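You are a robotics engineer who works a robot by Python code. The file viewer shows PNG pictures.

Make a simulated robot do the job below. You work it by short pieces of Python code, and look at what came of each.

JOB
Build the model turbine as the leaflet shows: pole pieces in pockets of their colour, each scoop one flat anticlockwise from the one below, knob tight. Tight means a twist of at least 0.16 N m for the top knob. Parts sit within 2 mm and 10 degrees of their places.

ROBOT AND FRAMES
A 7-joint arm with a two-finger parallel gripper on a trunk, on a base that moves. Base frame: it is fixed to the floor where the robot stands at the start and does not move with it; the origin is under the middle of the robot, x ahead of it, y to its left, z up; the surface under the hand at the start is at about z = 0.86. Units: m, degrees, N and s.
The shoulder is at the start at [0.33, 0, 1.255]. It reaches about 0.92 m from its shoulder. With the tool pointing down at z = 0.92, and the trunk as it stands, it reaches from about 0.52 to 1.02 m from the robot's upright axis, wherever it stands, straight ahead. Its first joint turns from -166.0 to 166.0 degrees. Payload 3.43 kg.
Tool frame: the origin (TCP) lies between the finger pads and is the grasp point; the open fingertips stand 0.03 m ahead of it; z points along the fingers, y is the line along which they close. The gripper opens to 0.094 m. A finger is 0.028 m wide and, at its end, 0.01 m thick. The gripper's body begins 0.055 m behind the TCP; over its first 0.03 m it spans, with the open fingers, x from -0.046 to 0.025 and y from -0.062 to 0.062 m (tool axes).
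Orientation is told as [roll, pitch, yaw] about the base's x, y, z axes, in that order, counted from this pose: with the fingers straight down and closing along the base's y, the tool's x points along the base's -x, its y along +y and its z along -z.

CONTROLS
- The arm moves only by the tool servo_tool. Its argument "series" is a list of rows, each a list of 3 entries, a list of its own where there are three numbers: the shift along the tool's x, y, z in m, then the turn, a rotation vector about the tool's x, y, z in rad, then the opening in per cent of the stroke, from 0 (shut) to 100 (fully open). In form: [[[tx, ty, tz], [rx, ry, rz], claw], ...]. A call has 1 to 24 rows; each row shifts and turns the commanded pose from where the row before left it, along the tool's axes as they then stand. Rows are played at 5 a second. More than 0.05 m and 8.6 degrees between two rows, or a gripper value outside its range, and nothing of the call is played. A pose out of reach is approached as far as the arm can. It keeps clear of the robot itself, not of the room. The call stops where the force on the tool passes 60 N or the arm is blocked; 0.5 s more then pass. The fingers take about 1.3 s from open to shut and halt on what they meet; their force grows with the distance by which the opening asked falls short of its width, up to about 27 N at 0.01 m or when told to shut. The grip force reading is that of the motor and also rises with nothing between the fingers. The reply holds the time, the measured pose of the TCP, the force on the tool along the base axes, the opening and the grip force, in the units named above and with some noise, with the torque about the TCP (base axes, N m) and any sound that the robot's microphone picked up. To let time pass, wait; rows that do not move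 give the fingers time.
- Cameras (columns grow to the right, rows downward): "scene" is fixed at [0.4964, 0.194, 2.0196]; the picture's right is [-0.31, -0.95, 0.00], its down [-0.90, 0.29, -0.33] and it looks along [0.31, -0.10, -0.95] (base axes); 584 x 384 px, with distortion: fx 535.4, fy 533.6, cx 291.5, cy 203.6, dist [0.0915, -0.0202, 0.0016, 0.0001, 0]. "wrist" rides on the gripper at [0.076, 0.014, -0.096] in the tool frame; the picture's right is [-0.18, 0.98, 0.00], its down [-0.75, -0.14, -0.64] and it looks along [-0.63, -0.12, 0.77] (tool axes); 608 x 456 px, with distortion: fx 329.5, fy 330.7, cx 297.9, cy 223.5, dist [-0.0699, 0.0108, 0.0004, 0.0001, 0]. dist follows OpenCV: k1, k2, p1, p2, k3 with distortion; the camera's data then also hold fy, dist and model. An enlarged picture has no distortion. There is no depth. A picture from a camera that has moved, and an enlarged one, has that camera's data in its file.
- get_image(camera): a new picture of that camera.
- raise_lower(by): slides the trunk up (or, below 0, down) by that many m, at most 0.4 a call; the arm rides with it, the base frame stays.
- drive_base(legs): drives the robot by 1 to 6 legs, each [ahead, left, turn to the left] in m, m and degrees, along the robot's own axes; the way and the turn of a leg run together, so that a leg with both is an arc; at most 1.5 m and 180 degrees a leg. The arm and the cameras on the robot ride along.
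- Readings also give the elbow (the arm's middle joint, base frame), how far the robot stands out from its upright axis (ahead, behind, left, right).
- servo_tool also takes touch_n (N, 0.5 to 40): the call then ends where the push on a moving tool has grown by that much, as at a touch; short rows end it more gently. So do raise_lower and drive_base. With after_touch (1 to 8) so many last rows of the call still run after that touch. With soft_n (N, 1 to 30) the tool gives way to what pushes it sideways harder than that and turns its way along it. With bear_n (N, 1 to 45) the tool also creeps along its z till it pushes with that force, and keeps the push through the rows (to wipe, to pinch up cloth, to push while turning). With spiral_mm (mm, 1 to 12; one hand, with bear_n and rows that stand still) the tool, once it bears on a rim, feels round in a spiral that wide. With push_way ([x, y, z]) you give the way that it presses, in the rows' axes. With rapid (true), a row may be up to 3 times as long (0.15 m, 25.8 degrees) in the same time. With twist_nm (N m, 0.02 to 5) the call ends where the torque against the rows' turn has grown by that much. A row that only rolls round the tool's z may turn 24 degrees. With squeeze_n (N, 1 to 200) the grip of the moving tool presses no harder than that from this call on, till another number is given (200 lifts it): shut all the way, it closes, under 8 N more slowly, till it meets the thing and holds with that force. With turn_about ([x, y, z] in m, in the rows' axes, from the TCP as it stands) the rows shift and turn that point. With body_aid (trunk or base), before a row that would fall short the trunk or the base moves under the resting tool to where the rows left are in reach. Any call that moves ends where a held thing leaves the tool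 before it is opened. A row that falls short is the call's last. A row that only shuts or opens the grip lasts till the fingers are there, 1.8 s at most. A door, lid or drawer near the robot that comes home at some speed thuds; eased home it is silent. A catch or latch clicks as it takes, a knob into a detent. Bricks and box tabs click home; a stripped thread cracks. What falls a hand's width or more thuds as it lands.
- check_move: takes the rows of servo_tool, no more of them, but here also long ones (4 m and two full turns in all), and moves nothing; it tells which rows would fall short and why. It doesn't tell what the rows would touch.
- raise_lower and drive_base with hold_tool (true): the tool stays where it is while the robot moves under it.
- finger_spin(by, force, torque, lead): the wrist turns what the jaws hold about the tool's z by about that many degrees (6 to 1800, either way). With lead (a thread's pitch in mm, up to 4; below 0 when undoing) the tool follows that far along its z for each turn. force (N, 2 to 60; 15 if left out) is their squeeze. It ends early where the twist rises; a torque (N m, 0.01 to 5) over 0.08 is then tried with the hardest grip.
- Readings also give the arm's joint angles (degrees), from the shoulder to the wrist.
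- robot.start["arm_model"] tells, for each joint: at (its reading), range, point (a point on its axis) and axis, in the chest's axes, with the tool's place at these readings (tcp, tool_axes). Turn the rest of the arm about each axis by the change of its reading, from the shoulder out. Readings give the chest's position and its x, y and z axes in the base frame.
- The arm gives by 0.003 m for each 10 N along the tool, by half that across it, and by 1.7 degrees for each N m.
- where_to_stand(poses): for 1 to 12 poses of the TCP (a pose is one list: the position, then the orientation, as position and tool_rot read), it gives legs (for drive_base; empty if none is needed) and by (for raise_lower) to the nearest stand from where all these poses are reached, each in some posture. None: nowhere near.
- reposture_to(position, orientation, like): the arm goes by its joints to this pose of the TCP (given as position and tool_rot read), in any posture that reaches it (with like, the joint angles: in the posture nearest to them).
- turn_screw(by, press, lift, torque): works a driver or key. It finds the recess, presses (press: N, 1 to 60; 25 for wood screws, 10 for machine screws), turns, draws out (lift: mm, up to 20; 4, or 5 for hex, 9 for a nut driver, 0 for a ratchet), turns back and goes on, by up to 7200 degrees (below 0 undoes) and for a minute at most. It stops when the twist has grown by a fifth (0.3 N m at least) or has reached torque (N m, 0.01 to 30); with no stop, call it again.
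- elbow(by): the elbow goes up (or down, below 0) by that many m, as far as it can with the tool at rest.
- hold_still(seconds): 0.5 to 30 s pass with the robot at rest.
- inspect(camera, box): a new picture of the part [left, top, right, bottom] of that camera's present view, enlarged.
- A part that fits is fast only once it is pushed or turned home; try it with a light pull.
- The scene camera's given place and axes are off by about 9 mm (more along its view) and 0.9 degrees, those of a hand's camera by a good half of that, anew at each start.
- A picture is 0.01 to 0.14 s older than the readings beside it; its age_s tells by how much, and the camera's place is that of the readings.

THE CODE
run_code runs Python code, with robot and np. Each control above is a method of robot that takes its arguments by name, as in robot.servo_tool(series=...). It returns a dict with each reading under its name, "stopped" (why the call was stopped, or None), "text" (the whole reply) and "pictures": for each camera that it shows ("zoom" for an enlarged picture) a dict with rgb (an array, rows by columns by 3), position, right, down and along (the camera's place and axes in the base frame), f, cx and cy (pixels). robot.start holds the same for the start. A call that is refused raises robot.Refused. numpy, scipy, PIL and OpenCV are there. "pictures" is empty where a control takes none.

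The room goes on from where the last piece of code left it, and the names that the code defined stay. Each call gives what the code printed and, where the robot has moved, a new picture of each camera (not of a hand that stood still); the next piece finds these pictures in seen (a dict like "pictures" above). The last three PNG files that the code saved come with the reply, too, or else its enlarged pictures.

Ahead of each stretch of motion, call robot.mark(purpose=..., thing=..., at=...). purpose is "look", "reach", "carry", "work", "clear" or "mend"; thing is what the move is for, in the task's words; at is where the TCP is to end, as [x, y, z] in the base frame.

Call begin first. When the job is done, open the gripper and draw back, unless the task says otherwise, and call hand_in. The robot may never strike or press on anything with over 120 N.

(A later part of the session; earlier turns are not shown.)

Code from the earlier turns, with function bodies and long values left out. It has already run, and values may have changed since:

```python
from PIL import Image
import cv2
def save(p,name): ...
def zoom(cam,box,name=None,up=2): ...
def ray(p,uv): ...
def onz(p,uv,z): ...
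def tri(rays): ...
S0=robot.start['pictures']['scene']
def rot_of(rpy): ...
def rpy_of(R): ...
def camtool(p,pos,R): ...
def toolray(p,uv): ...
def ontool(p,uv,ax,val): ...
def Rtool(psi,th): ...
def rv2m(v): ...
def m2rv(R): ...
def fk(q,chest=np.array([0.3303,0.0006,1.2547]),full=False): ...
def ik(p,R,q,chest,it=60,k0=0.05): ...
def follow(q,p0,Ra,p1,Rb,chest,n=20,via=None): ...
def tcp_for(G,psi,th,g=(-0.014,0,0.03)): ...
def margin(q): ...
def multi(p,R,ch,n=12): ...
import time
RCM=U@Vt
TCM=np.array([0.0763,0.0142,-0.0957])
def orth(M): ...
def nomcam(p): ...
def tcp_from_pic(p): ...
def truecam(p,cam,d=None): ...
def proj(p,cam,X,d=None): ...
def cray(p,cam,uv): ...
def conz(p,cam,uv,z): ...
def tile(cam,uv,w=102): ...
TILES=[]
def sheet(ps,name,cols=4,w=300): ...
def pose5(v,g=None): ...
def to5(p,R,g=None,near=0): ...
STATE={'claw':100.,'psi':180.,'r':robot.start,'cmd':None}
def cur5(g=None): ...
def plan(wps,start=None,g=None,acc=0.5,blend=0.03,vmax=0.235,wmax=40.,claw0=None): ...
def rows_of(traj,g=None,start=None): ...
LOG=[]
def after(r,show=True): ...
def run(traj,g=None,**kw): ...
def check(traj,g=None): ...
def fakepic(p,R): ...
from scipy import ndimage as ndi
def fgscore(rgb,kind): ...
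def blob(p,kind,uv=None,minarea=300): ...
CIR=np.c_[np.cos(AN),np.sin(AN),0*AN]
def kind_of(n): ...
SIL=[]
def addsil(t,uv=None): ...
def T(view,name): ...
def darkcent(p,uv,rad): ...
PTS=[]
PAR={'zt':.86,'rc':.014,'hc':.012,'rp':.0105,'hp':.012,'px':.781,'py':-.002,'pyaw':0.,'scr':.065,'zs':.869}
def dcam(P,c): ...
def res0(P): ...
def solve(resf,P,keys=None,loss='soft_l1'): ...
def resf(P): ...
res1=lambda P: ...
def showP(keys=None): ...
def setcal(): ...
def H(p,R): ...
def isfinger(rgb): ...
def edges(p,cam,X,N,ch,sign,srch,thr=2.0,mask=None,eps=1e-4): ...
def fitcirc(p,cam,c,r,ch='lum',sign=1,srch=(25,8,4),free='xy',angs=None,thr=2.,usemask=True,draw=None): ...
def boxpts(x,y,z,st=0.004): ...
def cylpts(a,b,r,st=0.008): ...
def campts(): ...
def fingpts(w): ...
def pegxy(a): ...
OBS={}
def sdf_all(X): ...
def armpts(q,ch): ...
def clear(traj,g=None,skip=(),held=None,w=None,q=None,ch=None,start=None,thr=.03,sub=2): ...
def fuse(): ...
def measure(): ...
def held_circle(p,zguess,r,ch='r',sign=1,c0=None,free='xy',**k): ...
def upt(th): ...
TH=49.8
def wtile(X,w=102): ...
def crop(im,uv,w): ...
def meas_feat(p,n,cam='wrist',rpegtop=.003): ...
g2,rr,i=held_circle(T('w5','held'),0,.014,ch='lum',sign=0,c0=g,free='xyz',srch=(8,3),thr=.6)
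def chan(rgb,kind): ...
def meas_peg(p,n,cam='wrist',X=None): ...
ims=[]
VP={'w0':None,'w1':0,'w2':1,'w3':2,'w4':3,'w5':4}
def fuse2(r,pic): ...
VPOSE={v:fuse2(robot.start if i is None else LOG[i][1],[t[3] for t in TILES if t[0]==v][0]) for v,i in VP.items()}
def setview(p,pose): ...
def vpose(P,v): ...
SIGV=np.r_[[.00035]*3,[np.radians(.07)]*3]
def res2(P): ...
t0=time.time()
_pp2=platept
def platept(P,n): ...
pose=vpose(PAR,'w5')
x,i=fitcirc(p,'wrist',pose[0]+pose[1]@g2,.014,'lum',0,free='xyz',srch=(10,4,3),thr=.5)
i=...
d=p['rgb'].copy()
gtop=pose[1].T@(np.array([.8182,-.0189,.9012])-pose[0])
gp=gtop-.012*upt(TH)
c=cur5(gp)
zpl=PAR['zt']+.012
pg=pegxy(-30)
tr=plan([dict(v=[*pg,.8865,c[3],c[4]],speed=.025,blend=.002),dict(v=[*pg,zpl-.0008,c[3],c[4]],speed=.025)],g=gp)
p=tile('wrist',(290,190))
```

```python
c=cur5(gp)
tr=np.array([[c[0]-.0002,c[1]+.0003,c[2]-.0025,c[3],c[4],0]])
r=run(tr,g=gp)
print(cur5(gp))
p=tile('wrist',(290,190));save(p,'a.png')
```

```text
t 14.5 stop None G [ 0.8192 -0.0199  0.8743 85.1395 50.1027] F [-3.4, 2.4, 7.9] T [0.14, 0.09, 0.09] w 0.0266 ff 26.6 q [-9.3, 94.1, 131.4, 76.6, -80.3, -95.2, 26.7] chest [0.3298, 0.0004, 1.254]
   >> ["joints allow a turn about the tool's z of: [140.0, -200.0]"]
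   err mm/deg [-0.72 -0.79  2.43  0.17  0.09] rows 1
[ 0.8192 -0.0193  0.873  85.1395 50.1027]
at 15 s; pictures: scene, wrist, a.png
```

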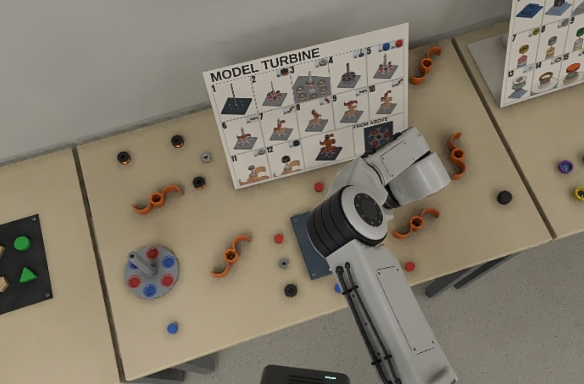

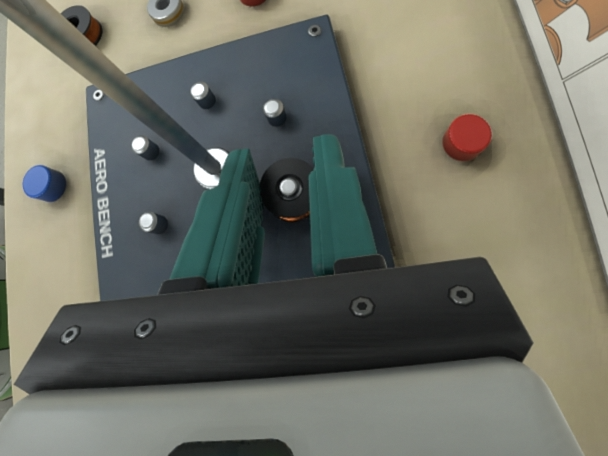

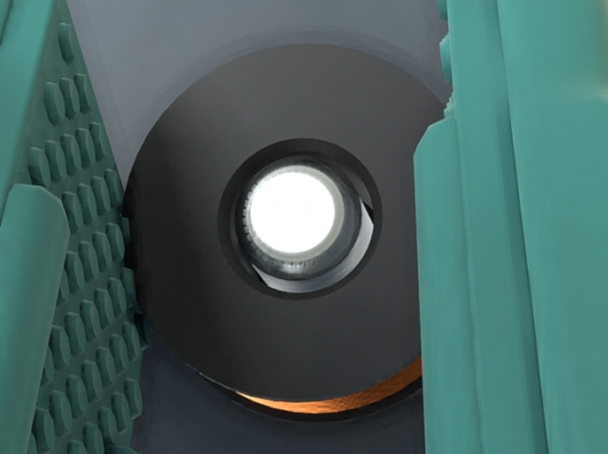

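```python
res2(PAR)
def ortho(p,cam,c,z,half=.075,res=.00025):
    n=int(2*half/res);u=(np.arange(n)+.5)*res-half
    Y,X=np.meshgrid(-u,-u);P_=np.c_[X.ravel()+c[0],Y.ravel()+c[1],np.full(X.size,z)]
    uv=proj(p,cam,P_).astype(np.float32);return cv2.remap(p['rgb'],uv[:,0].reshape(n,n),uv[:,1].reshape(n,n),cv2.INTER_CUBIC)
pA=T('w2','sRall');setview(pA,vpose(PAR,'w2'));pB=T('w0','sR');setview(pB,vpose(PAR,'w0'))
# blade tip corners (top) seen in both views
print(tri([cray(pA,'wrist',(75,72)),cray(pB,'wrist',((858-600)*608/300,(560-450)*608/300))]))
print(tri([cray(pA,'wrist',(288,203)),cray(pB,'wrist',((749-600)*608/300,(581-450)*608/300))]))
ims=[ortho(p,'wrist',(.7584,-.1824),PAR['zt']+.026) for p in(pA,pB)]
Image.fromarray(np.hstack(ims)).save('a.png')
Image.fromarray(pA['rgb']).resize((1216,912),Image.LANCZOS).save('b.png')
```

```text
(array([ 0.7567, -0.1296,  0.8842]), [np.float64(0.0004767266253559796), np.float64(0.00047672662535602224)])
(array([ 0.757 , -0.1853,  0.8854]), [np.float64(3.087692668429511e-05), np.float64(3.0876926684581386e-05)])
at 15 s; pictures: a.png, b.png
```

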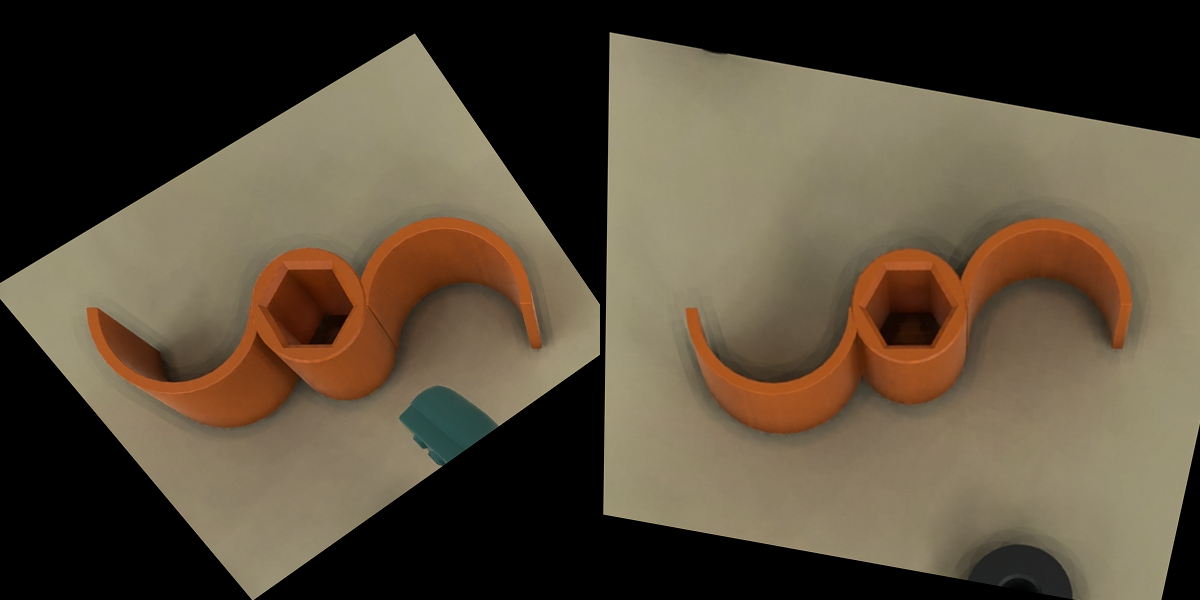

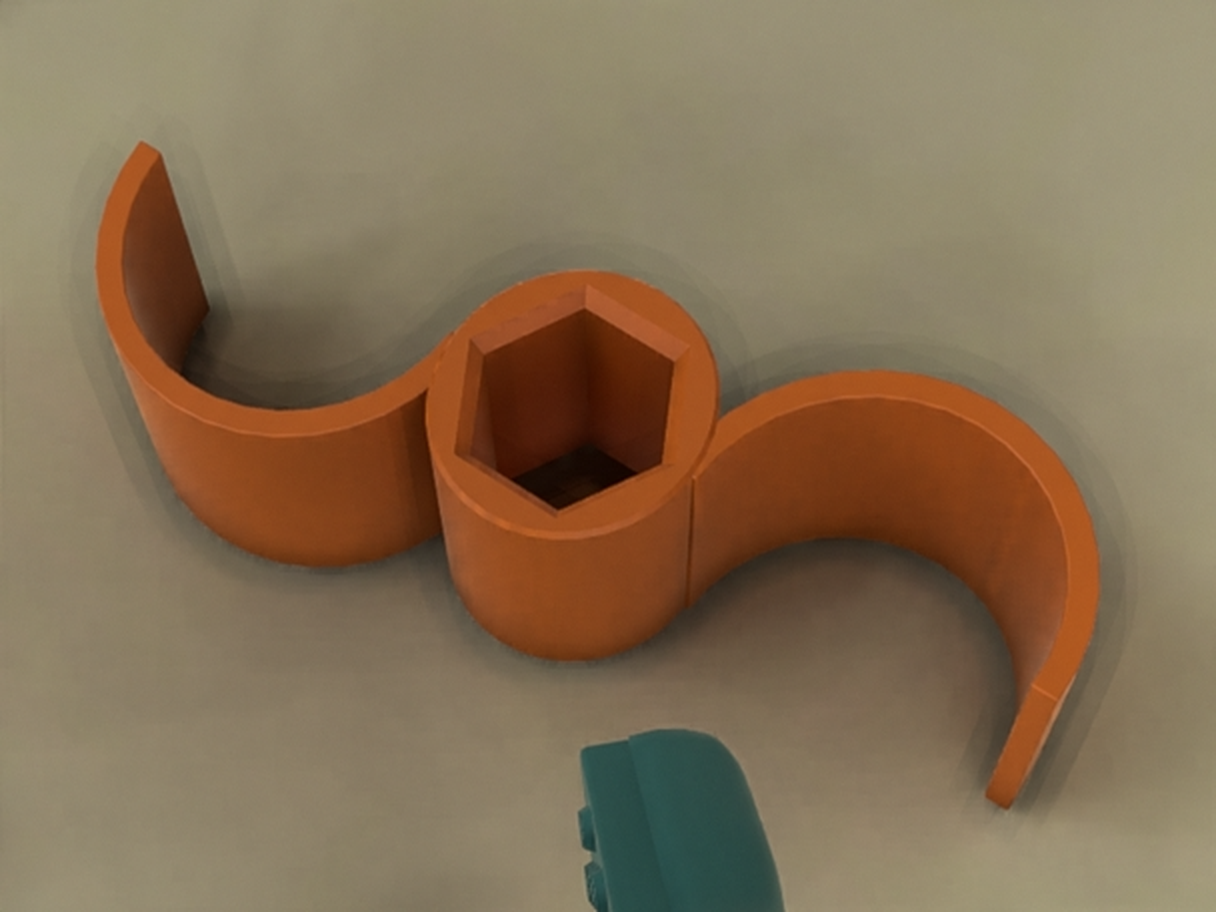

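```python
from scipy.optimize import minimize
SC=dict(R=.014,h=.026,d=.034,ro=.0215,ri=.019,hb=.025)
def R2(a): a=np.radians(a);return np.array([[np.cos(a),-np.sin(a)],[np.sin(a),np.cos(a)]])
def blade_xy(r,t,s): return s*np.c_[SC['d']+r*np.cos(t),r*np.sin(t)]
def scoop_mask(p,cam,x,y,al,zb,shape,ss=4):
    m=np.zeros(shape,np.uint8);Rm=R2(al)
    def P_(xy,z): return proj(p,cam,np.c_[xy@Rm.T+[x,y],np.full(len(xy),z)])
    def fill(q): cv2.fillConvexPoly(m,cv2.convexHull((q*16).astype(np.int32)),255,cv2.LINE_AA,4)
    c=CIR[::2,:2]*SC['R'];fill(np.vstack([P_(c,zb),P_(c,zb+SC['h'])]))
    t=np.linspace(0,np.pi,19)
    for s in(1,-1):
        A=[P_(blade_xy(r,t,s),z) for r in(SC['ro'],SC['ri']) for z in(zb+.001,zb+SC['hb'])]
        for i in range(len(t)-1): fill(np.vstack([a[i:i+2] for a in A]))
    return m.astype(np.float32)/255
def orange(p):
    a=p['rgb'].astype(float);return ndi.binary_fill_holes((a[...,0]-a[...,1])/(a.sum(2)+1)>.14).astype(np.float32)
def fit_scoop_coarse(p,cam,xy,zb,al=None,valid=None):
    M=cv2.GaussianBlur(orange(p),(0,0),1.5);V=1-isfinger(p['rgb']).astype(np.float32) if valid is None else valid
    def cost(v): return float((V*(cv2.GaussianBlur(scoop_mask(p,cam,v[0]/1000,v[1]/1000,v[2],zb,M.shape),(0,0),1.5)-M)**2).sum())
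    if al is None: al=min(range(0,180,6),key=lambda a:cost([xy[0]*1000,xy[1]*1000,a]))
    v=np.array([xy[0]*1000,xy[1]*1000,al])
    o=minimize(cost,v,method='Nelder-Mead',options=dict(initial_simplex=np.vstack([v,v+np.diag([2,2,3.])]),xatol=.03,fatol=1))
    return np.array([o.x[0]/1000,o.x[1]/1000,o.x[2]]),o.fun/M.sum()
zt=PAR['zt']
TILES.append(('s3','scene','sM',tile('scene',(457,155),98)))
SCO={}
for k,v,uv in [('s3','s0',(156.2,198)),('sL','s0',(230.3,254.2)),('sR','s0',(415.3,221.5)),('sF','s0',(427.5,63)),('sM','s3',(457.5,154))]:
    SCO[k],e=fit_scoop_coarse(T(v,k),'scene',conz(S0,'scene',uv,zt+.026),zt);print(k,SCO[k],e)
print(fit_scoop_coarse(pA,'wrist',SCO['sR'],zt,SCO['sR'][2]))
def scoop_obs(x,y,al,zb):
    t=np.linspace(0,np.pi,16);L=[(x,y,.014,zb+.026,zb)]
    for s in(1,-1):
        L+=[(*(q@R2(al).T+[x,y]),.0018,zb+.025,zb) for q in blade_xy(.0202,t,s)]
    return L
for k in SCO: OBS[k]=scoop_obs(*SCO[k],zt)
for k in ('cM','cF','c1','c2','c3'): OBS[k]=[(PAR[k+'x'],PAR[k+'y'],.014,zt+.012)]
for k in ('rR','rL','rM','blF','blM','blL'): OBS[k]=[(PAR[k+'x'],PAR[k+'y'],.01,zt+.0125)]
OBS['shaft']=[(PAR['px'],PAR['py'],.004,1.059),(PAR['px'],PAR['py'],.011,.878)]
for a in (30,90,150,-150,-90,-30): OBS['peg%d'%a]=[(*pegxy(a),.005,.883)]
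OBS['peg-30']=[(*pegxy(-30),.014,.884)]
c=cur5()
def xy(k): return np.array([PAR[k+'x'],PAR[k+'y']])
tr1=np.array([[c[0],c[1],c[2]+.002,c[3],c[4],38]])
tr=plan([dict(v=[c[0],c[1]-.003,.915,85,50],claw=38),dict(v=[*xy('cM'),.915,60,50],claw=46),dict(v=[*xy('cM'),.885,60,50],speed=.1),dict(v=[*xy('cM'),.862,60,50],speed=.1)],claw0=38)
clear(np.vstack([tr1,tr]));
```

```text
s3 [ 0.9927  0.3504 87.2833] 0.04906528423960498
sL [  0.8128   0.228  113.4904] 0.12219962641131053
sR [ 0.7571 -0.1846 90.6247] 0.0359115633434592
sF [  1.1293  -0.363  116.15  ] 0.17930171310019957
sM [  0.8808  -0.337  148.3391] 0.054652043128508306
(array([ 0.7573, -0.1845, 90.8644]), np.float64(0.012793843416107733))
clear: fing-table 2.5@9, fing-plate 2.5@0, fing-peg-30 3.1@0, fing-shaft 4.1@0, fing-peg-90 5.8@0, body-sR 6.9@9, fing-cM 7.6@8, fing-blM 19.5@9, fing-peg30 27.6@0, fing-sR 29.5@9 | ik err 0.0000 margin 16 [ -0.  89. 123.  75. -64. -95.  39.]
at 15 s; pictures: 137_zoom.png
```

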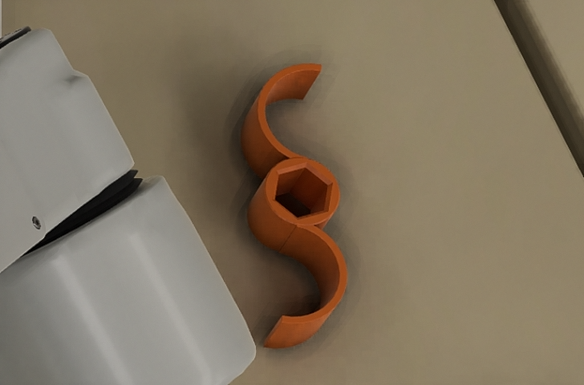

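```python
def release(claw,rise=.028,back=.003,unload=.0015,g=None,thing='',**kw):
    c=cur5(g);f=np.array([np.cos(np.radians(c[3])),np.sin(np.radians(c[3]))])
    a=c.copy();a[2]+=unload
    e=c.copy();e[2]+=rise;e[:2]-=back*f
    robot.mark(purpose='clear',thing=thing,at=pose5(e,g)[0].round(3).tolist())
    tr=np.vstack([np.r_[a,claw],np.r_[a,claw],plan([dict(v=e,claw=claw)],start=a,g=g,claw0=claw)]) if unload else np.vstack([np.r_[a,claw],plan([dict(v=e,claw=claw)],start=a,g=g,claw0=claw)])
    return run(tr,g=g,**kw)
c=cur5()
robot.mark(purpose='clear',thing='coil 1',at=pose5([c[0],c[1]-.003,c[2]+.028,c[3],c[4]])[0].round(3).tolist())
a=c.copy();a[2]+=.002
e=c.copy();e[2]+=.03;e[1]-=.003
tr=np.vstack([np.r_[a,0],np.r_[a,38],plan([dict(v=e,claw=38)],start=a,claw0=38)])
r=run(tr)
save(tile('wrist',(290,200),160),'a.png')
```

```text
t 16.5 stop None G [ 0.8193 -0.023   0.9006 85.0884 49.9867] F [0.5, -0.2, 1.1] T [0.02, -0.01, -0.02] w 0.0354 ff 0.0 q [-10.4, 96.8, 129.5, 79.2, -81.4, -97.1, 27.1] chest [0.3302, 0.0002, 1.2538]
   >> ["joints allow a turn about the tool's z of: [140.0, -200.0]"]
   err mm/deg [ 0.18 -0.15 -3.71 -0.05 -0.12] rows 5
at 16 s; pictures: scene, wrist, a.png
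```

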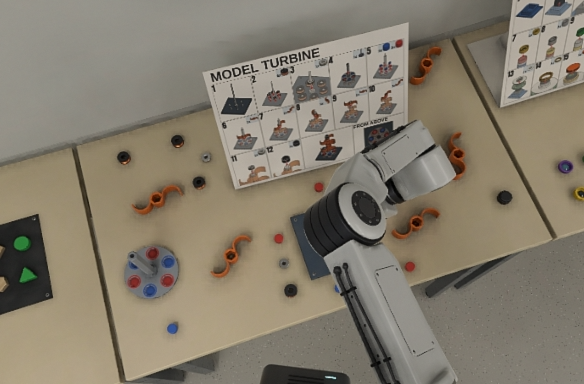

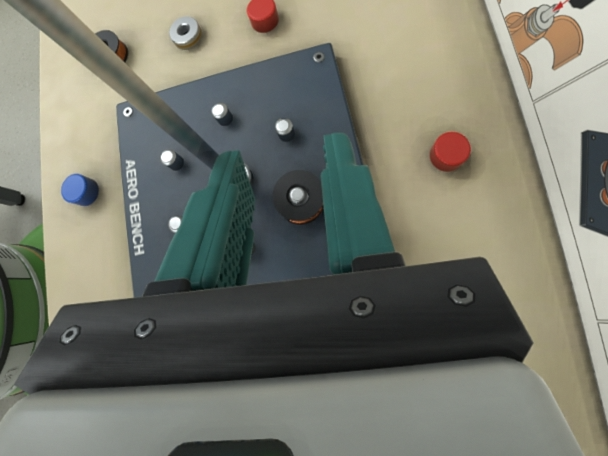

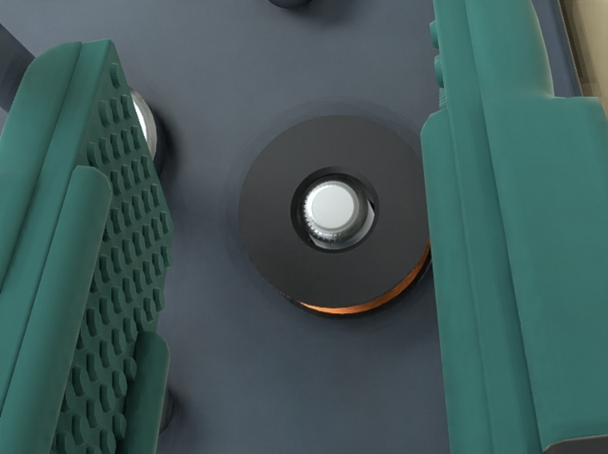

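```python
ZG=.8622
def mk(purpose,thing,v,g=None): robot.mark(purpose=purpose,thing=thing,at=pose5(v,g)[0].round(3).tolist())
v=[*xy('cM'),ZG+.002,60,50];mk('reach','coil 2',v)
c=cur5()
tr=plan([dict(v=[c[0]+.008,c[1]-.035,.912,79,50],claw=42),dict(v=[*xy('cM'),.905,60,50],claw=46),dict(v=v,speed=.07)])
clear(tr)
r=run(tr)
def see_coil(c0,free='xy',draw=None):
    p=wtile(c0);setview(p,STATE['pose']);d=p['rgb'].copy()
    x,i=fitcirc(p,'wrist',c0,.01405,'logr',1,free=free,srch=(45,15,5,3),thr=1,draw=d)
    save(dict(rgb=d),draw or 'a.png');return x,i
x,i=see_coil(np.r_[xy('cM'),zt+.012]);print(x,i['n'],i['rms'],cur5())
```

```text
clear: fing-table 4.7@7, fing-cM 7.6@7, body-sR 9.1@7, fing-shaft 9.6@0, fing-peg-30 19.3@0, fing-blM 20.4@7, fing-peg-90 21.8@0, fing-plate 29.6@0 | ik err 0.0000 margin 17 [ -0.  89. 124.  75. -65. -95.  39.]
t 19.2 stop None G [ 0.8508 -0.1359  0.8633 60.0897 50.1503] F [0.4, -0.2, 0.3] T [0.01, -0.01, -0.01] w 0.0425 ff 0.0 q [1.8, 91.4, 127.6, 74.4, -68.1, -92.4, 37.4] chest [0.329, 0.0008, 1.2529]
   >> ["joints allow a turn about the tool's z of: [130.0, -220.0]"]
   err mm/deg [ 1.24 -0.77 -0.91  0.09  0.15] rows 8
[ 0.8496 -0.1359  0.8715  0.014 ] 55 0.7036246087236147 [ 0.8508 -0.1359  0.8633 60.0897 50.1503]
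at 19 s; pictures: scene, wrist, a.png
```

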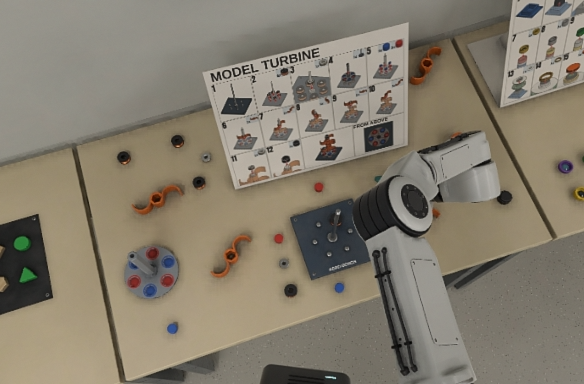

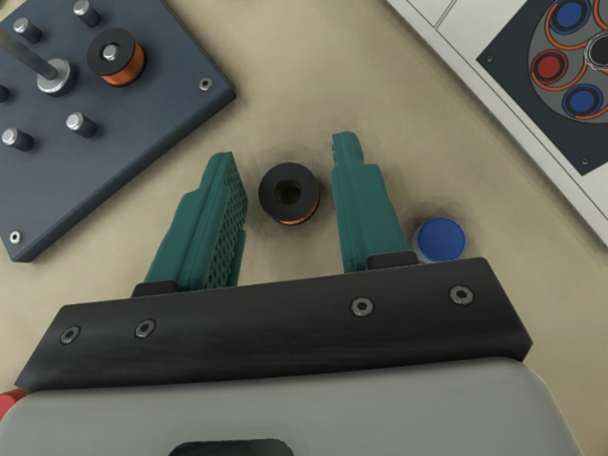

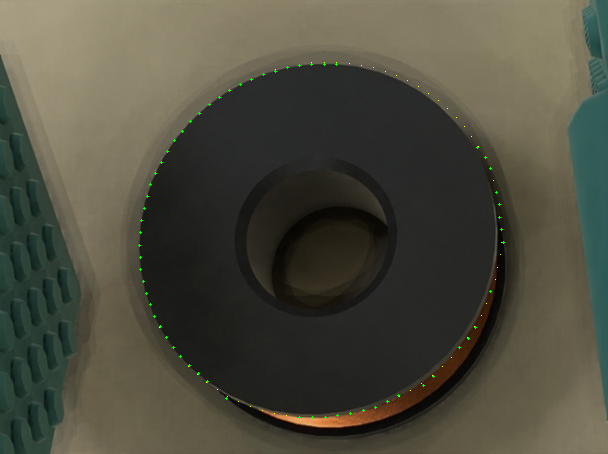

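```python
def addview(v,feats,sil=(),coil=None):
    VPOSE[v]=STATE['pose']
    for i in range(6): PAR[v+'_%d'%i]=0.
    ims=[]
    for n in feats:
        p=wtile(platept(PAR,n));setview(p,STATE['pose']);TILES.append((v,'wrist',n,p))
        uv,x,i,im=meas_peg(p,n) if n[0]=='p' else meas_feat(p,n)
        ims.append(im);print(' ',n,((x[:2]-platept(PAR,n)[:2])*1000).round(2),round(x[3],5),i['n'],round(i['rms'],2))
        if i['n']>45: PTS.append((v,'wrist',n,p,uv))
    if coil:
        p=wtile(platept(PAR,'T:'+coil));setview(p,STATE['pose']);TILES.append((v,'wrist',coil,p))
        x,i=coil_center(p,platept(PAR,'T:'+coil));print('  coil',x,i['n'],i['rms']);PTS.append((v,'wrist','T:'+coil,p,proj(p,'wrist',x[:3])[0]))
    if ims: sheet(ims,'b.png',cols=4,w=240)
def coil_center(p,c0,draw=None,wide=True):
    x=np.r_[c0,0]
    if wide: x,i=fitcirc(p,'wrist',c0,.01395,'logr',1,free='xy',srch=(45,15,5),thr=1)
    x,i=fitcirc(p,'wrist',x[:3],.0063,'logr',0,free='xy',srch=(7,4),thr=.3)
    return fitcirc(p,'wrist',x[:3],.0063,'logr',0,free='xyr',srch=(4,3),thr=.3,draw=draw)
addview('w6',['sFR','sNR','p-90','p-150','p30','p90'],coil='cM')
v=np.r_[xy('cM')+[.0003,-.0006],ZG,60,50]
r=run(np.array([np.r_[v,44],np.r_[v,0]]))
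p=tile('wrist',(290,190));setview(p,STATE['pose']);d=p['rgb'].copy()
x,i=coil_center(p,np.r_[cur5()[:2],zt+.012],draw=d);print(x,i['n'],i['rms']);save(dict(rgb=d),'a.png')
```

```text
sFR [-0.07 -1.13] 0.0 99 0
  sNR [ 0.91 -1.25] 0.0 99 0
  p-90 [ 0.36 -1.33] 0.00499 67 0.41
  p-150 [ 0.29 -0.86] 0.00466 43 0.83
  p30 [ 0.05 -1.83] 0.005 51 0.39
  p90 [ 0.28 -1.78] 0.00491 33 0.57
  coil [ 0.8495 -0.1356  0.8712  0.0063] 88 0.13341684867145565
t 20.0 stop None G [ 0.8496 -0.1355  0.864  59.9678 49.8976] F [0.7, 0.7, 0.0] T [0.02, 0.02, 0.01] w 0.0265 ff 27.0 q [1.5, 91.4, 127.5, 74.8, -68.0, -92.2, 37.4] chest [0.329, 0.0008, 1.2529]
   >> ["joints allow a turn about the tool's z of: [130.0, -220.0]"]
   err mm/deg [-0.22  0.23  1.84 -0.03 -0.1 ] rows 2
[ 0.8488 -0.1365  0.8715  0.0064] 88 0.2200574321139011
at 20 s; pictures: scene, wrist, b.png, a.png
```

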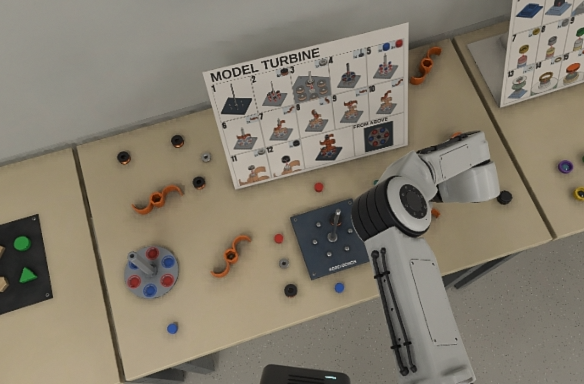

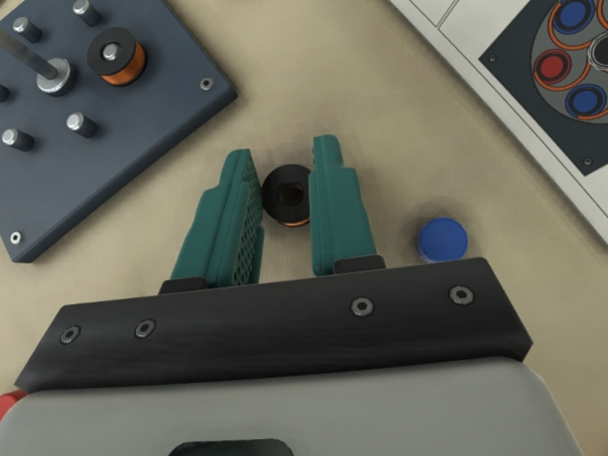

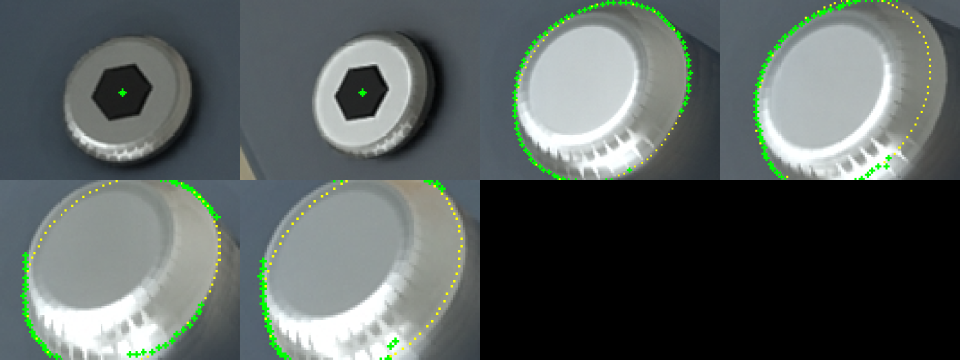

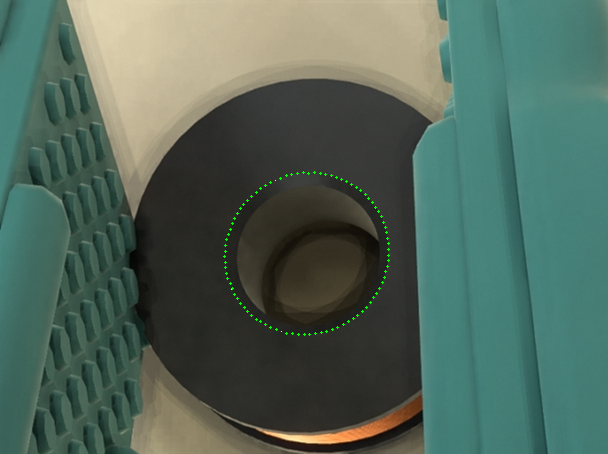

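```python
PTS[:]=[x for x in PTS if not(x[0]=='w6' and x[2] in('p30','p90','p-150'))]
s,sd=solve(res2,PAR,loss='soft_l1');setcal();res2(PAR)
showP(['zt','hc','px','py','pyaw','zs','zpeg','ztop','fz']+['wrist%d'%i for i in range(6)]);print(np.array([PAR['w6_%d'%i] for i in range(6)])/SIGV)
zt=PAR['zt']
def inhand(p,h,f):
    """tool-frame place of the part's bottom centre, while it still stands on the table"""
    setview(p,STATE['pose']);x,i=f(p,np.r_[cur5()[:2],zt+h]);o,R=STATE['pose']
    print('  in hand',x,i['n'],round(i['rms'],2),'rel corner mm',((x[:3]-[0,0,h]-cur5()[:3])*1000).round(1))
    return R.T@(x[:3]-o),R.T@(x[:3]-[0,0,h]-o)
gtop,gp=inhand(p,.012,coil_center)
TH=cur5()[4];c=cur5(gp);pg=pegxy(-90)
mk('carry','coil 2',[*pg,zt+.012,55,TH],gp)
tr=plan([dict(v=[c[0],c[1],.905,c[3],TH],claw=0,blend=.02),dict(v=[*pg,.905,55,TH],blend=.015),dict(v=[*pg,.889,55,TH],speed=.08)],g=gp)
clear(tr,g=gp,w=.027,skip=('cM',))
r=run(tr,g=gp)
```

```text
zt 0.8595±0.0008; hc 0.0118±0.0002; px 0.7846±0.0003; py 0.0022±0.0004; pyaw 0.0008±0.0017; zs 0.8726±0.0007; zpeg 0.8815±0.0007; ztop 1.0592±0.0008; fz 0.0299±0.0006; wrist0 0.0048±0.0002; wrist1 0.0022±0.0004; wrist2 -0.0027±0.0008; wrist3 -0.0056±0.0010; wrist4 0.0012±0.0010; wrist5 -0.0054±0.0016
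[ 0.1141  0.4596  2.2936  0.344   0.2584 -0.3365]
  in hand [ 0.8488 -0.1364  0.8715  0.0064] 88 0.22 rel corner mm [-0.8 -0.9 -4.5]
clear: fing-table 9.7@0, fing-shaft 10.3@5, fing-peg-90 13.4@6, body-sR 14.3@0, fing-peg-150 16.6@6, fing-plate 20.7@6, fing-peg-30 23.0@6, fing-blM 29.0@0 | ik err 0.0000 margin 19 [-15.  97. 126. 104. -60. -96.  30.]
t 21.8 stop None G [ 0.7842 -0.0365  0.8938 54.9523 49.8762] F [-0.2, 0.4, -0.3] T [-0.02, -0.01, -0.02] w 0.0265 ff 26.7 q [-12.4, 99.9, 130.2, 104.1, -63.4, -91.9, 27.3] chest [0.3304, 0.0008, 1.2546]
   >> ["joints allow a turn about the tool's z of: [150.0, -210.0]"]
   err mm/deg [-1.36  1.42  0.3  -0.05 -0.02] rows 7
at 22 s; pictures: scene, wrist
```

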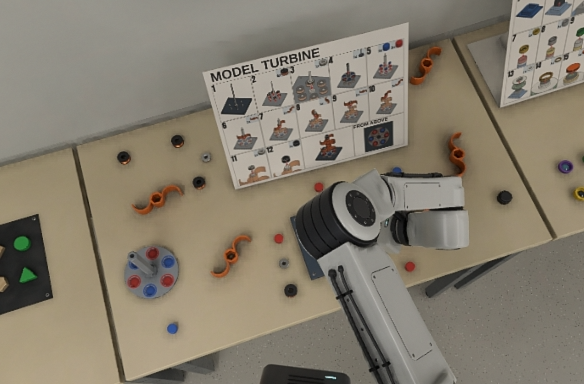

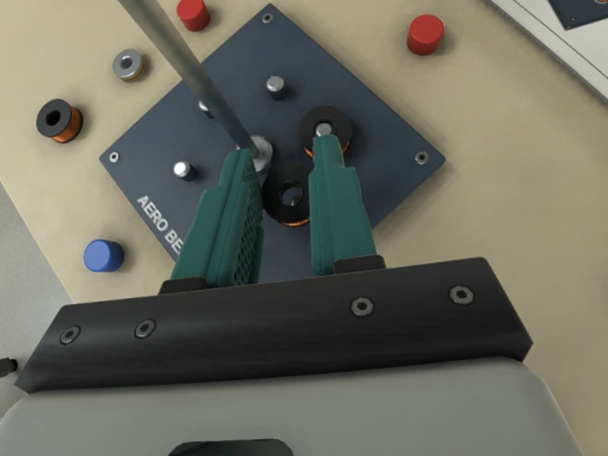

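```python
NV=[7]
def localize(feats,keep=True):
    v='w%d'%NV[0];NV[0]+=1;n0=len(PTS);addview(v,feats);obs=PTS[n0:]
    def rs(P):
        pose=vpose(P,v);out=[np.array([P[v+'_%d'%i] for i in range(6)])/SIGV/1.5]
        for _,_,n,p,uv in obs:
            setview(p,pose);out.append((proj(p,'wrist',platept(P,n))[0]-uv)*(1. if n[0]=='s' else .6))
        return np.concatenate(out)
    s,_=solve(rs,PAR,keys=[v+'_%d'%i for i in range(6)]);rs(PAR)
    print('  view',v,'shift',(np.array([PAR[v+'_%d'%i] for i in range(6)])*np.r_[[1000]*3,[57.3]*3]).round(2),'res',s.fun[6:].round(1))
    STATE['pose']=vpose(PAR,v)
    if not keep:
        del PTS[n0:];del VPOSE[v]
        for i in range(6): del PAR[v+'_%d'%i]
    return STATE['pose']
o,R=localize(['sFL','sNL','sFR','p30','p150'])
p=tile('wrist',(290,190));setview(p,STATE['pose']);d=p['rgb'].copy()
x,i=coil_center(p,o+R@gtop,draw=d,wide=False);print(x,i['n'],i['rms'],o+R@gtop,pg);save(dict(rgb=d),'a.png')
x2,i=fitcirc(p,'wrist',x[:3],.0063,'logr',0,free='xyz',srch=(4,3),thr=.3);print(x2)
```

```text
sFL [-0.42 -0.53] 0.0 99 0
  sNL [ 0.02 -0.43] 0.0 99 0
  sFR [-0.39 -0.09] 0.0 99 0
  p30 [-0.31 -0.34] 0.00503 89 0.2
  p150 [-0.11 -0.32] 0.00501 84 0.29
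  view w7 shift [ 0.17 -0.01  0.45  0.03 -0.02  0.01] res [ 0.1 -0.2 -0.1  0.2 -0.  -0.   0.1  0.   0.1 -0.1]
[ 0.7835 -0.0373  0.9018  0.0064] 81 0.32483605710125163 [ 0.7835 -0.0374  0.9018] [ 0.7847 -0.0387]
[ 0.7834 -0.0381  0.9042  0.0063]
at 22 s; pictures: b.png, a.png
```

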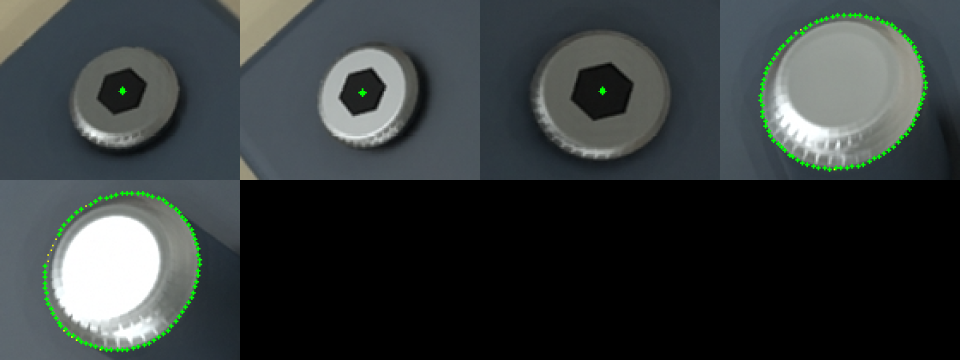

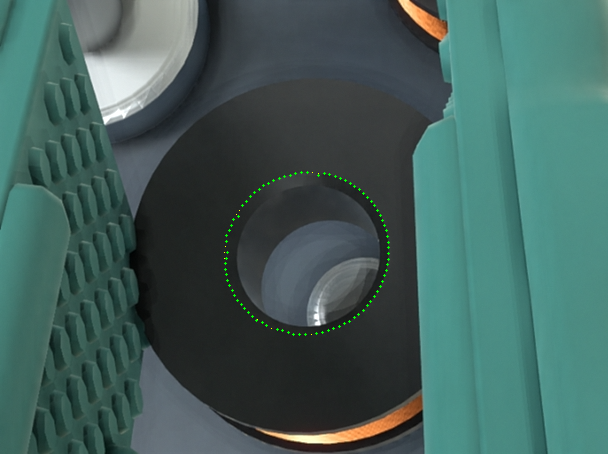

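```python
def setg(top,h):
    o,R=STATE['pose'];return R.T@(np.array(top)-[0,0,h]-o)
def insert(gp,tgt,z1,z2,touch=8,speed=.025):
    c=cur5(gp);print('  from',c,'to',tgt,z2)
    tr=plan([dict(v=[*tgt,z1,c[3],c[4]],speed=speed,blend=.002),dict(v=[*tgt,z2,c[3],c[4]],speed=speed)],g=gp)
    r=run(tr,g=gp,touch_n=touch);print('  now',cur5(gp));return r
gp=setg([.7835,-.0377,.9028],.012)
r=insert(gp,pg,.8865,zt+.012-.001)
save(tile('wrist',(290,190)),'a.png')
```

```text
from [ 0.7835 -0.0377  0.8908 54.9648 49.9166] to [ 0.7847 -0.0387] 0.8704942109444772
t 23.1 stop None G [ 0.7859 -0.0373  0.8753 55.1441 50.0335] F [-0.8, -0.3, 2.5] T [0.02, -0.03, -0.03] w 0.0265 ff 26.5 q [-11.7, 97.4, 131.2, 101.9, -61.8, -91.6, 27.0] chest [0.3302, 0.0008, 1.2547]
   >> ["joints allow a turn about the tool's z of: [150.0, -220.0]"]
   err mm/deg [0.34 0.2  1.26 0.18 0.12] rows 5
  now [ 0.785  -0.0385  0.8718 55.1441 50.0335]
at 23 s; pictures: scene, wrist, a.png
```

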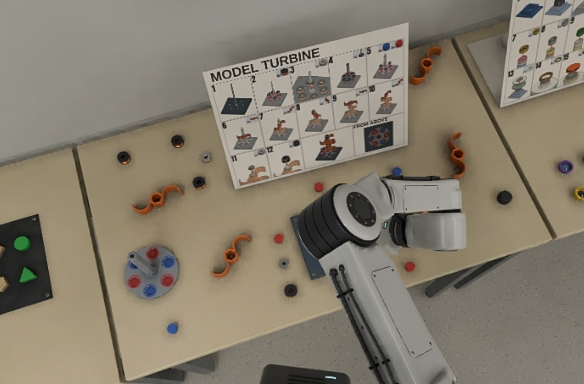

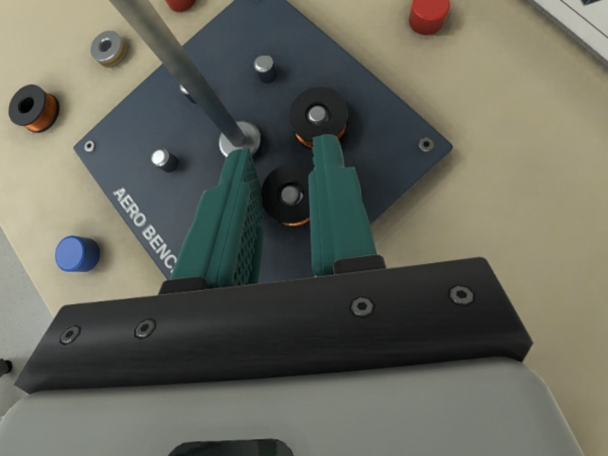

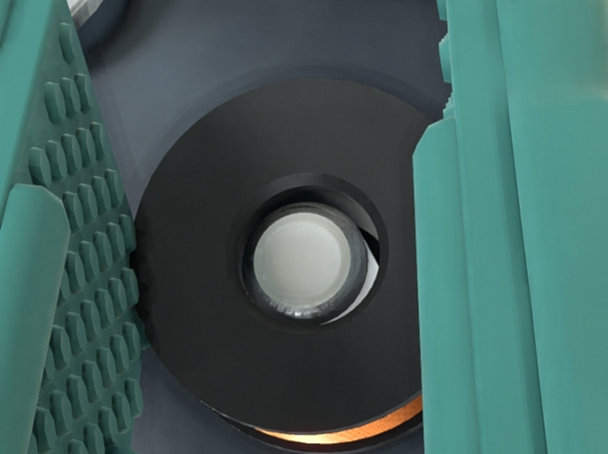

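```python
def release(claw,thing,rise=.026,back=.004,g=None,side=0.):
    c=cur5(g);f=np.array([np.cos(np.radians(c[3])),np.sin(np.radians(c[3]))]);l=np.array([-f[1],f[0]])
    e=c.copy();e[2]+=rise;e[:2]+=-back*f+side*l
    mk('clear',thing,e,g)
    tr=np.vstack([np.r_[c,claw],plan([dict(v=e,claw=claw)],start=c,g=g,claw0=claw)])
    return run(tr,g=g)
r=release(38,'coil 2')
OBS['peg-90']=[(*pegxy(-90),.014,.884)];del OBS['cM']
c=cur5()
v=[*xy('cF'),ZG+.001,0,50]
tr=plan([dict(v=[.735,-.035,.915,42,50],claw=42,blend=.04),dict(v=[*xy('cF'),.912,0,50],claw=46),dict(v=v,speed=.07)])
clear(tr);check(tr);
```

```text
t 24.3 stop None G [ 0.7845 -0.0406  0.8994 55.0233 50.0718] F [0.6, 0.6, -0.4] T [-0.01, 0.02, -0.01] w 0.0356 ff 0.1 q [-12.2, 100.9, 129.7, 104.8, -64.0, -92.4, 26.7] chest [0.3313, -0.0004, 1.2518]
   >> ["joints allow a turn about the tool's z of: [150.0, -210.0]"]
   err mm/deg [ 0.86 -0.   -1.83 -0.12  0.04] rows 4
clear: fing-table 3.7@12, fing-cF 7.6@11, fing-shaft 14.6@0, fing-peg-90 16.7@0, fing-plate 17.1@12, fing-peg-150 18.3@0 | ik err 0.0000 margin 1 [-66. 101. 141. 140.   7. -61.  61.]
check: would fall short: row 7, 8, 9 (row 7: the arm would meet the robot's body; short by 0.017 m and 4.0 degrees; another posture of the arm reaches the last pose; with body_aid the robot looks for a place from which the rows are in reach)
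at 24 s; pictures: scene, wrist
```

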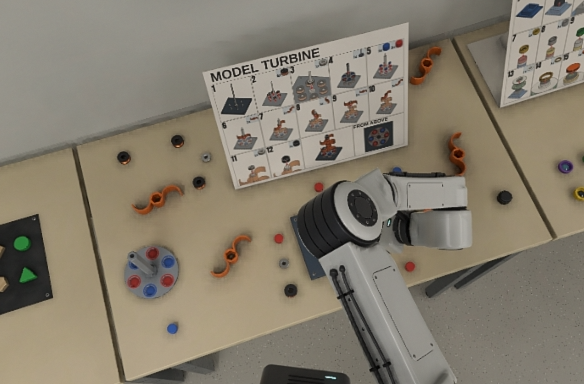

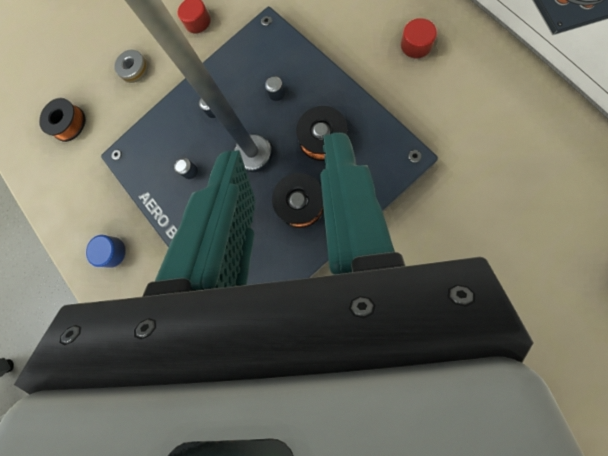

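```python
for psi in (55,40,25):
    v=[*xy('cF'),ZG+.001,psi,50]
    tr=plan([dict(v=[.745,-.03,.912,55,50],claw=42,blend=.04),dict(v=[*xy('cF'),.908,psi,50],claw=46),dict(v=v,speed=.07)])
    print(psi);clear(tr);check(tr)
    tr2=plan([dict(v=[*xy('cF'),.908,psi,50],claw=0),dict(v=[*pegxy(-150),.908,psi,50]),dict(v=[*pegxy(-150),.875,psi,50],speed=.07)],start=v)
    check(np.vstack([tr,tr2]))
```

```text
55
clear: fing-table 3.7@9, fing-cF 7.5@8, fing-shaft 9.9@2, fing-plate 13.3@9, fing-peg-90 17.0@0, fing-peg-150 18.3@0, fing-bF 18.4@9, body-blF 21.8@9, body-plate 21.9@9, fing-peg150 27.4@3 | ik err 0.0000 margin 13 [-39.  96. 134. 125. -41. -95.  25.]
check: every row is in reach
check: every row is in reach
40
clear: fing-table 3.7@9, fing-cF 7.5@8, fing-plate 10.7@9, fing-shaft 11.0@2, fing-peg-90 17.0@0, fing-peg-150 18.3@0, body-blF 21.6@9, fing-bF 22.3@9, fing-peg150 27.4@3 | ik err 0.0000 margin 10 [-44.  97. 137. 132. -28. -92.  33.]
check: every row is in reach
check: every row is in reach
25
clear: fing-table 3.7@9, fing-cF 7.6@9, fing-shaft 12.0@2, fing-plate 12.5@9, fing-peg-90 17.1@0, fing-peg-150 18.3@0, body-blF 27.2@9, fing-peg150 27.3@3, fing-bF 28.3@9 | ik err 0.0000 margin 6 [-50.  99. 140. 138. -13. -85.  42.]
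check: would fall short: row 10 (row 10: the arm would meet the robot's body; short by 0.005 m and 0.0 degrees; another posture of the arm reaches the last pose; with body_aid the robot looks for a place from which the rows are in reach)
check: would fall short: row 10, 12 (row 10: the arm would meet the robot's body; short by 0.005 m and 0.0 degrees; another posture of the arm reaches the last pose; with body_aid the robot looks for a place from which the rows are in reach)
at 24 s; pictures: scene, wrist
```

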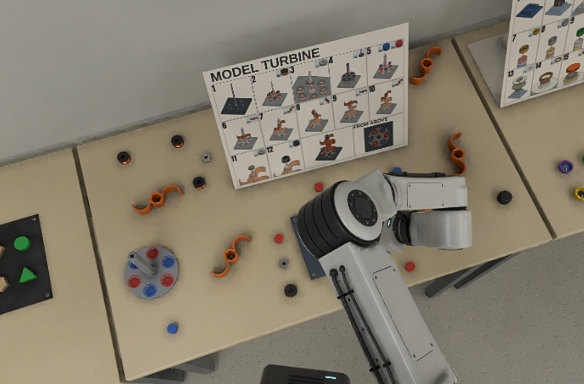

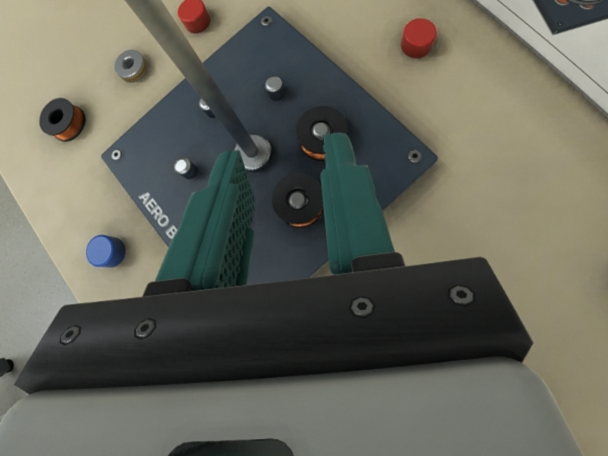

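```python
v=[*xy('cF'),ZG+.002,45,50]
tr=plan([dict(v=[.742,-.035,.912,53,50],claw=42,blend=.04),dict(v=[*xy('cF'),.906,45,50],claw=46),dict(v=v,speed=.07)])
q=clear(tr)
for psi in (30,25,20):
    tr2=plan([dict(v=[*xy('cF'),.906,45,50],claw=0),dict(v=[*pegxy(-150),.906,psi,50]),dict(v=[*pegxy(-150),.8755,psi,50],speed=.07)],start=v)
    check(np.vstack([tr,tr2]));clear(tr2,start=v,q=q,w=.032,skip=('cF','table'),thr=.015)
```

```text
clear: fing-table 4.7@9, fing-cF 7.5@9, fing-plate 12.0@9, fing-shaft 13.7@2, fing-peg-90 17.0@0, fing-peg-150 18.3@0, fing-bF 21.4@9, body-blF 22.6@9, fing-peg150 26.0@3 | ik err 0.0000 margin 11 [-42.  97. 136. 130. -33. -93.  30.]
check: every row is in reach
clear: fing-peg-90 2.1@8, fing-plate 2.7@8, fing-peg150 9.8@8, fing-peg-150 10.9@7, fing-shaft 12.0@4 | ik err 0.0000 margin 12 [-29.  91. 124. 126. -34. -98.  42.]
check: every row is in reach
clear: fing-plate 2.7@8, fing-peg-90 3.1@8, fing-peg150 9.1@8, fing-peg-150 10.9@7, fing-shaft 13.4@4 | ik err 0.0000 margin 12 [-31.  91. 125. 128. -30. -96.  45.]
check: every row is in reach
clear: fing-plate 2.7@8, fing-peg-90 4.6@8, fing-peg150 8.7@8, fing-peg-150 10.9@7, fing-shaft 15.0@4 | ik err 0.0000 margin 12 [-33.  92. 126. 130. -26. -93.  48.]
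at 24 s; pictures: scene, wrist
```

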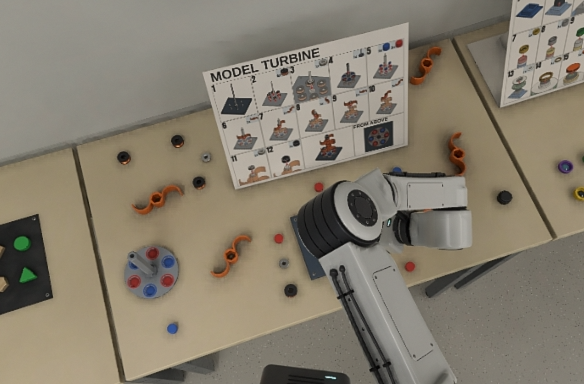

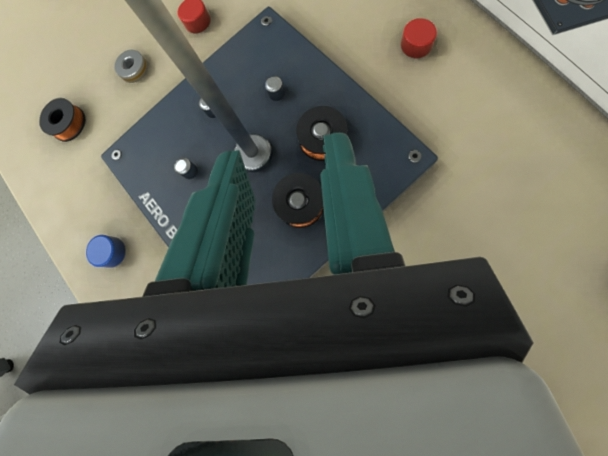

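```python
v=[*xy('cF'),ZG+.001,45,50];mk('reach','coil 3',v)
tr=plan([dict(v=[.738,-.035,.912,53,50],claw=42,blend=.04),dict(v=[*xy('cF'),.906,45,50],claw=46),dict(v=v,speed=.07)])
r=run(tr)
def look_coil(c0):
    p=wtile(c0);setview(p,STATE['pose']);d=p['rgb'].copy()
    x,i=coil_center(p,c0,draw=d);save(dict(rgb=d),'a.png')
    c=cur5();print('  coil',x,i['n'],round(i['rms'],2),'corner rel (fwd,left,up) mm',np.r_[R2(-c[3])@(c[:2]-x[:2]),c[2]-zt].round(4)*1000);return x
x=look_coil(np.r_[xy('cF'),zt+.012])
```

```text
t 26.9 stop None G [ 0.7     0.1265  0.8639 44.7067 49.5688] F [-0.4, -0.1, -0.1] T [-0.01, 0.01, -0.02] w 0.0426 ff 0.0 q [-39.7, 98.0, 138.2, 129.7, -33.1, -91.6, 27.4] chest [0.3303, 0.0002, 1.2554]
   >> ["joints allow a turn about the tool's z of: [150.0, 0.0]"]
   err mm/deg [-1.49  0.03  0.68 -0.29 -0.43] rows 10
  coil [0.7013 0.1267 0.8715 0.0064] 90 0.09 corner rel (fwd,left,up) mm [-1.1  0.7  4.4]
at 27 s; pictures: scene, wrist, a.png
```

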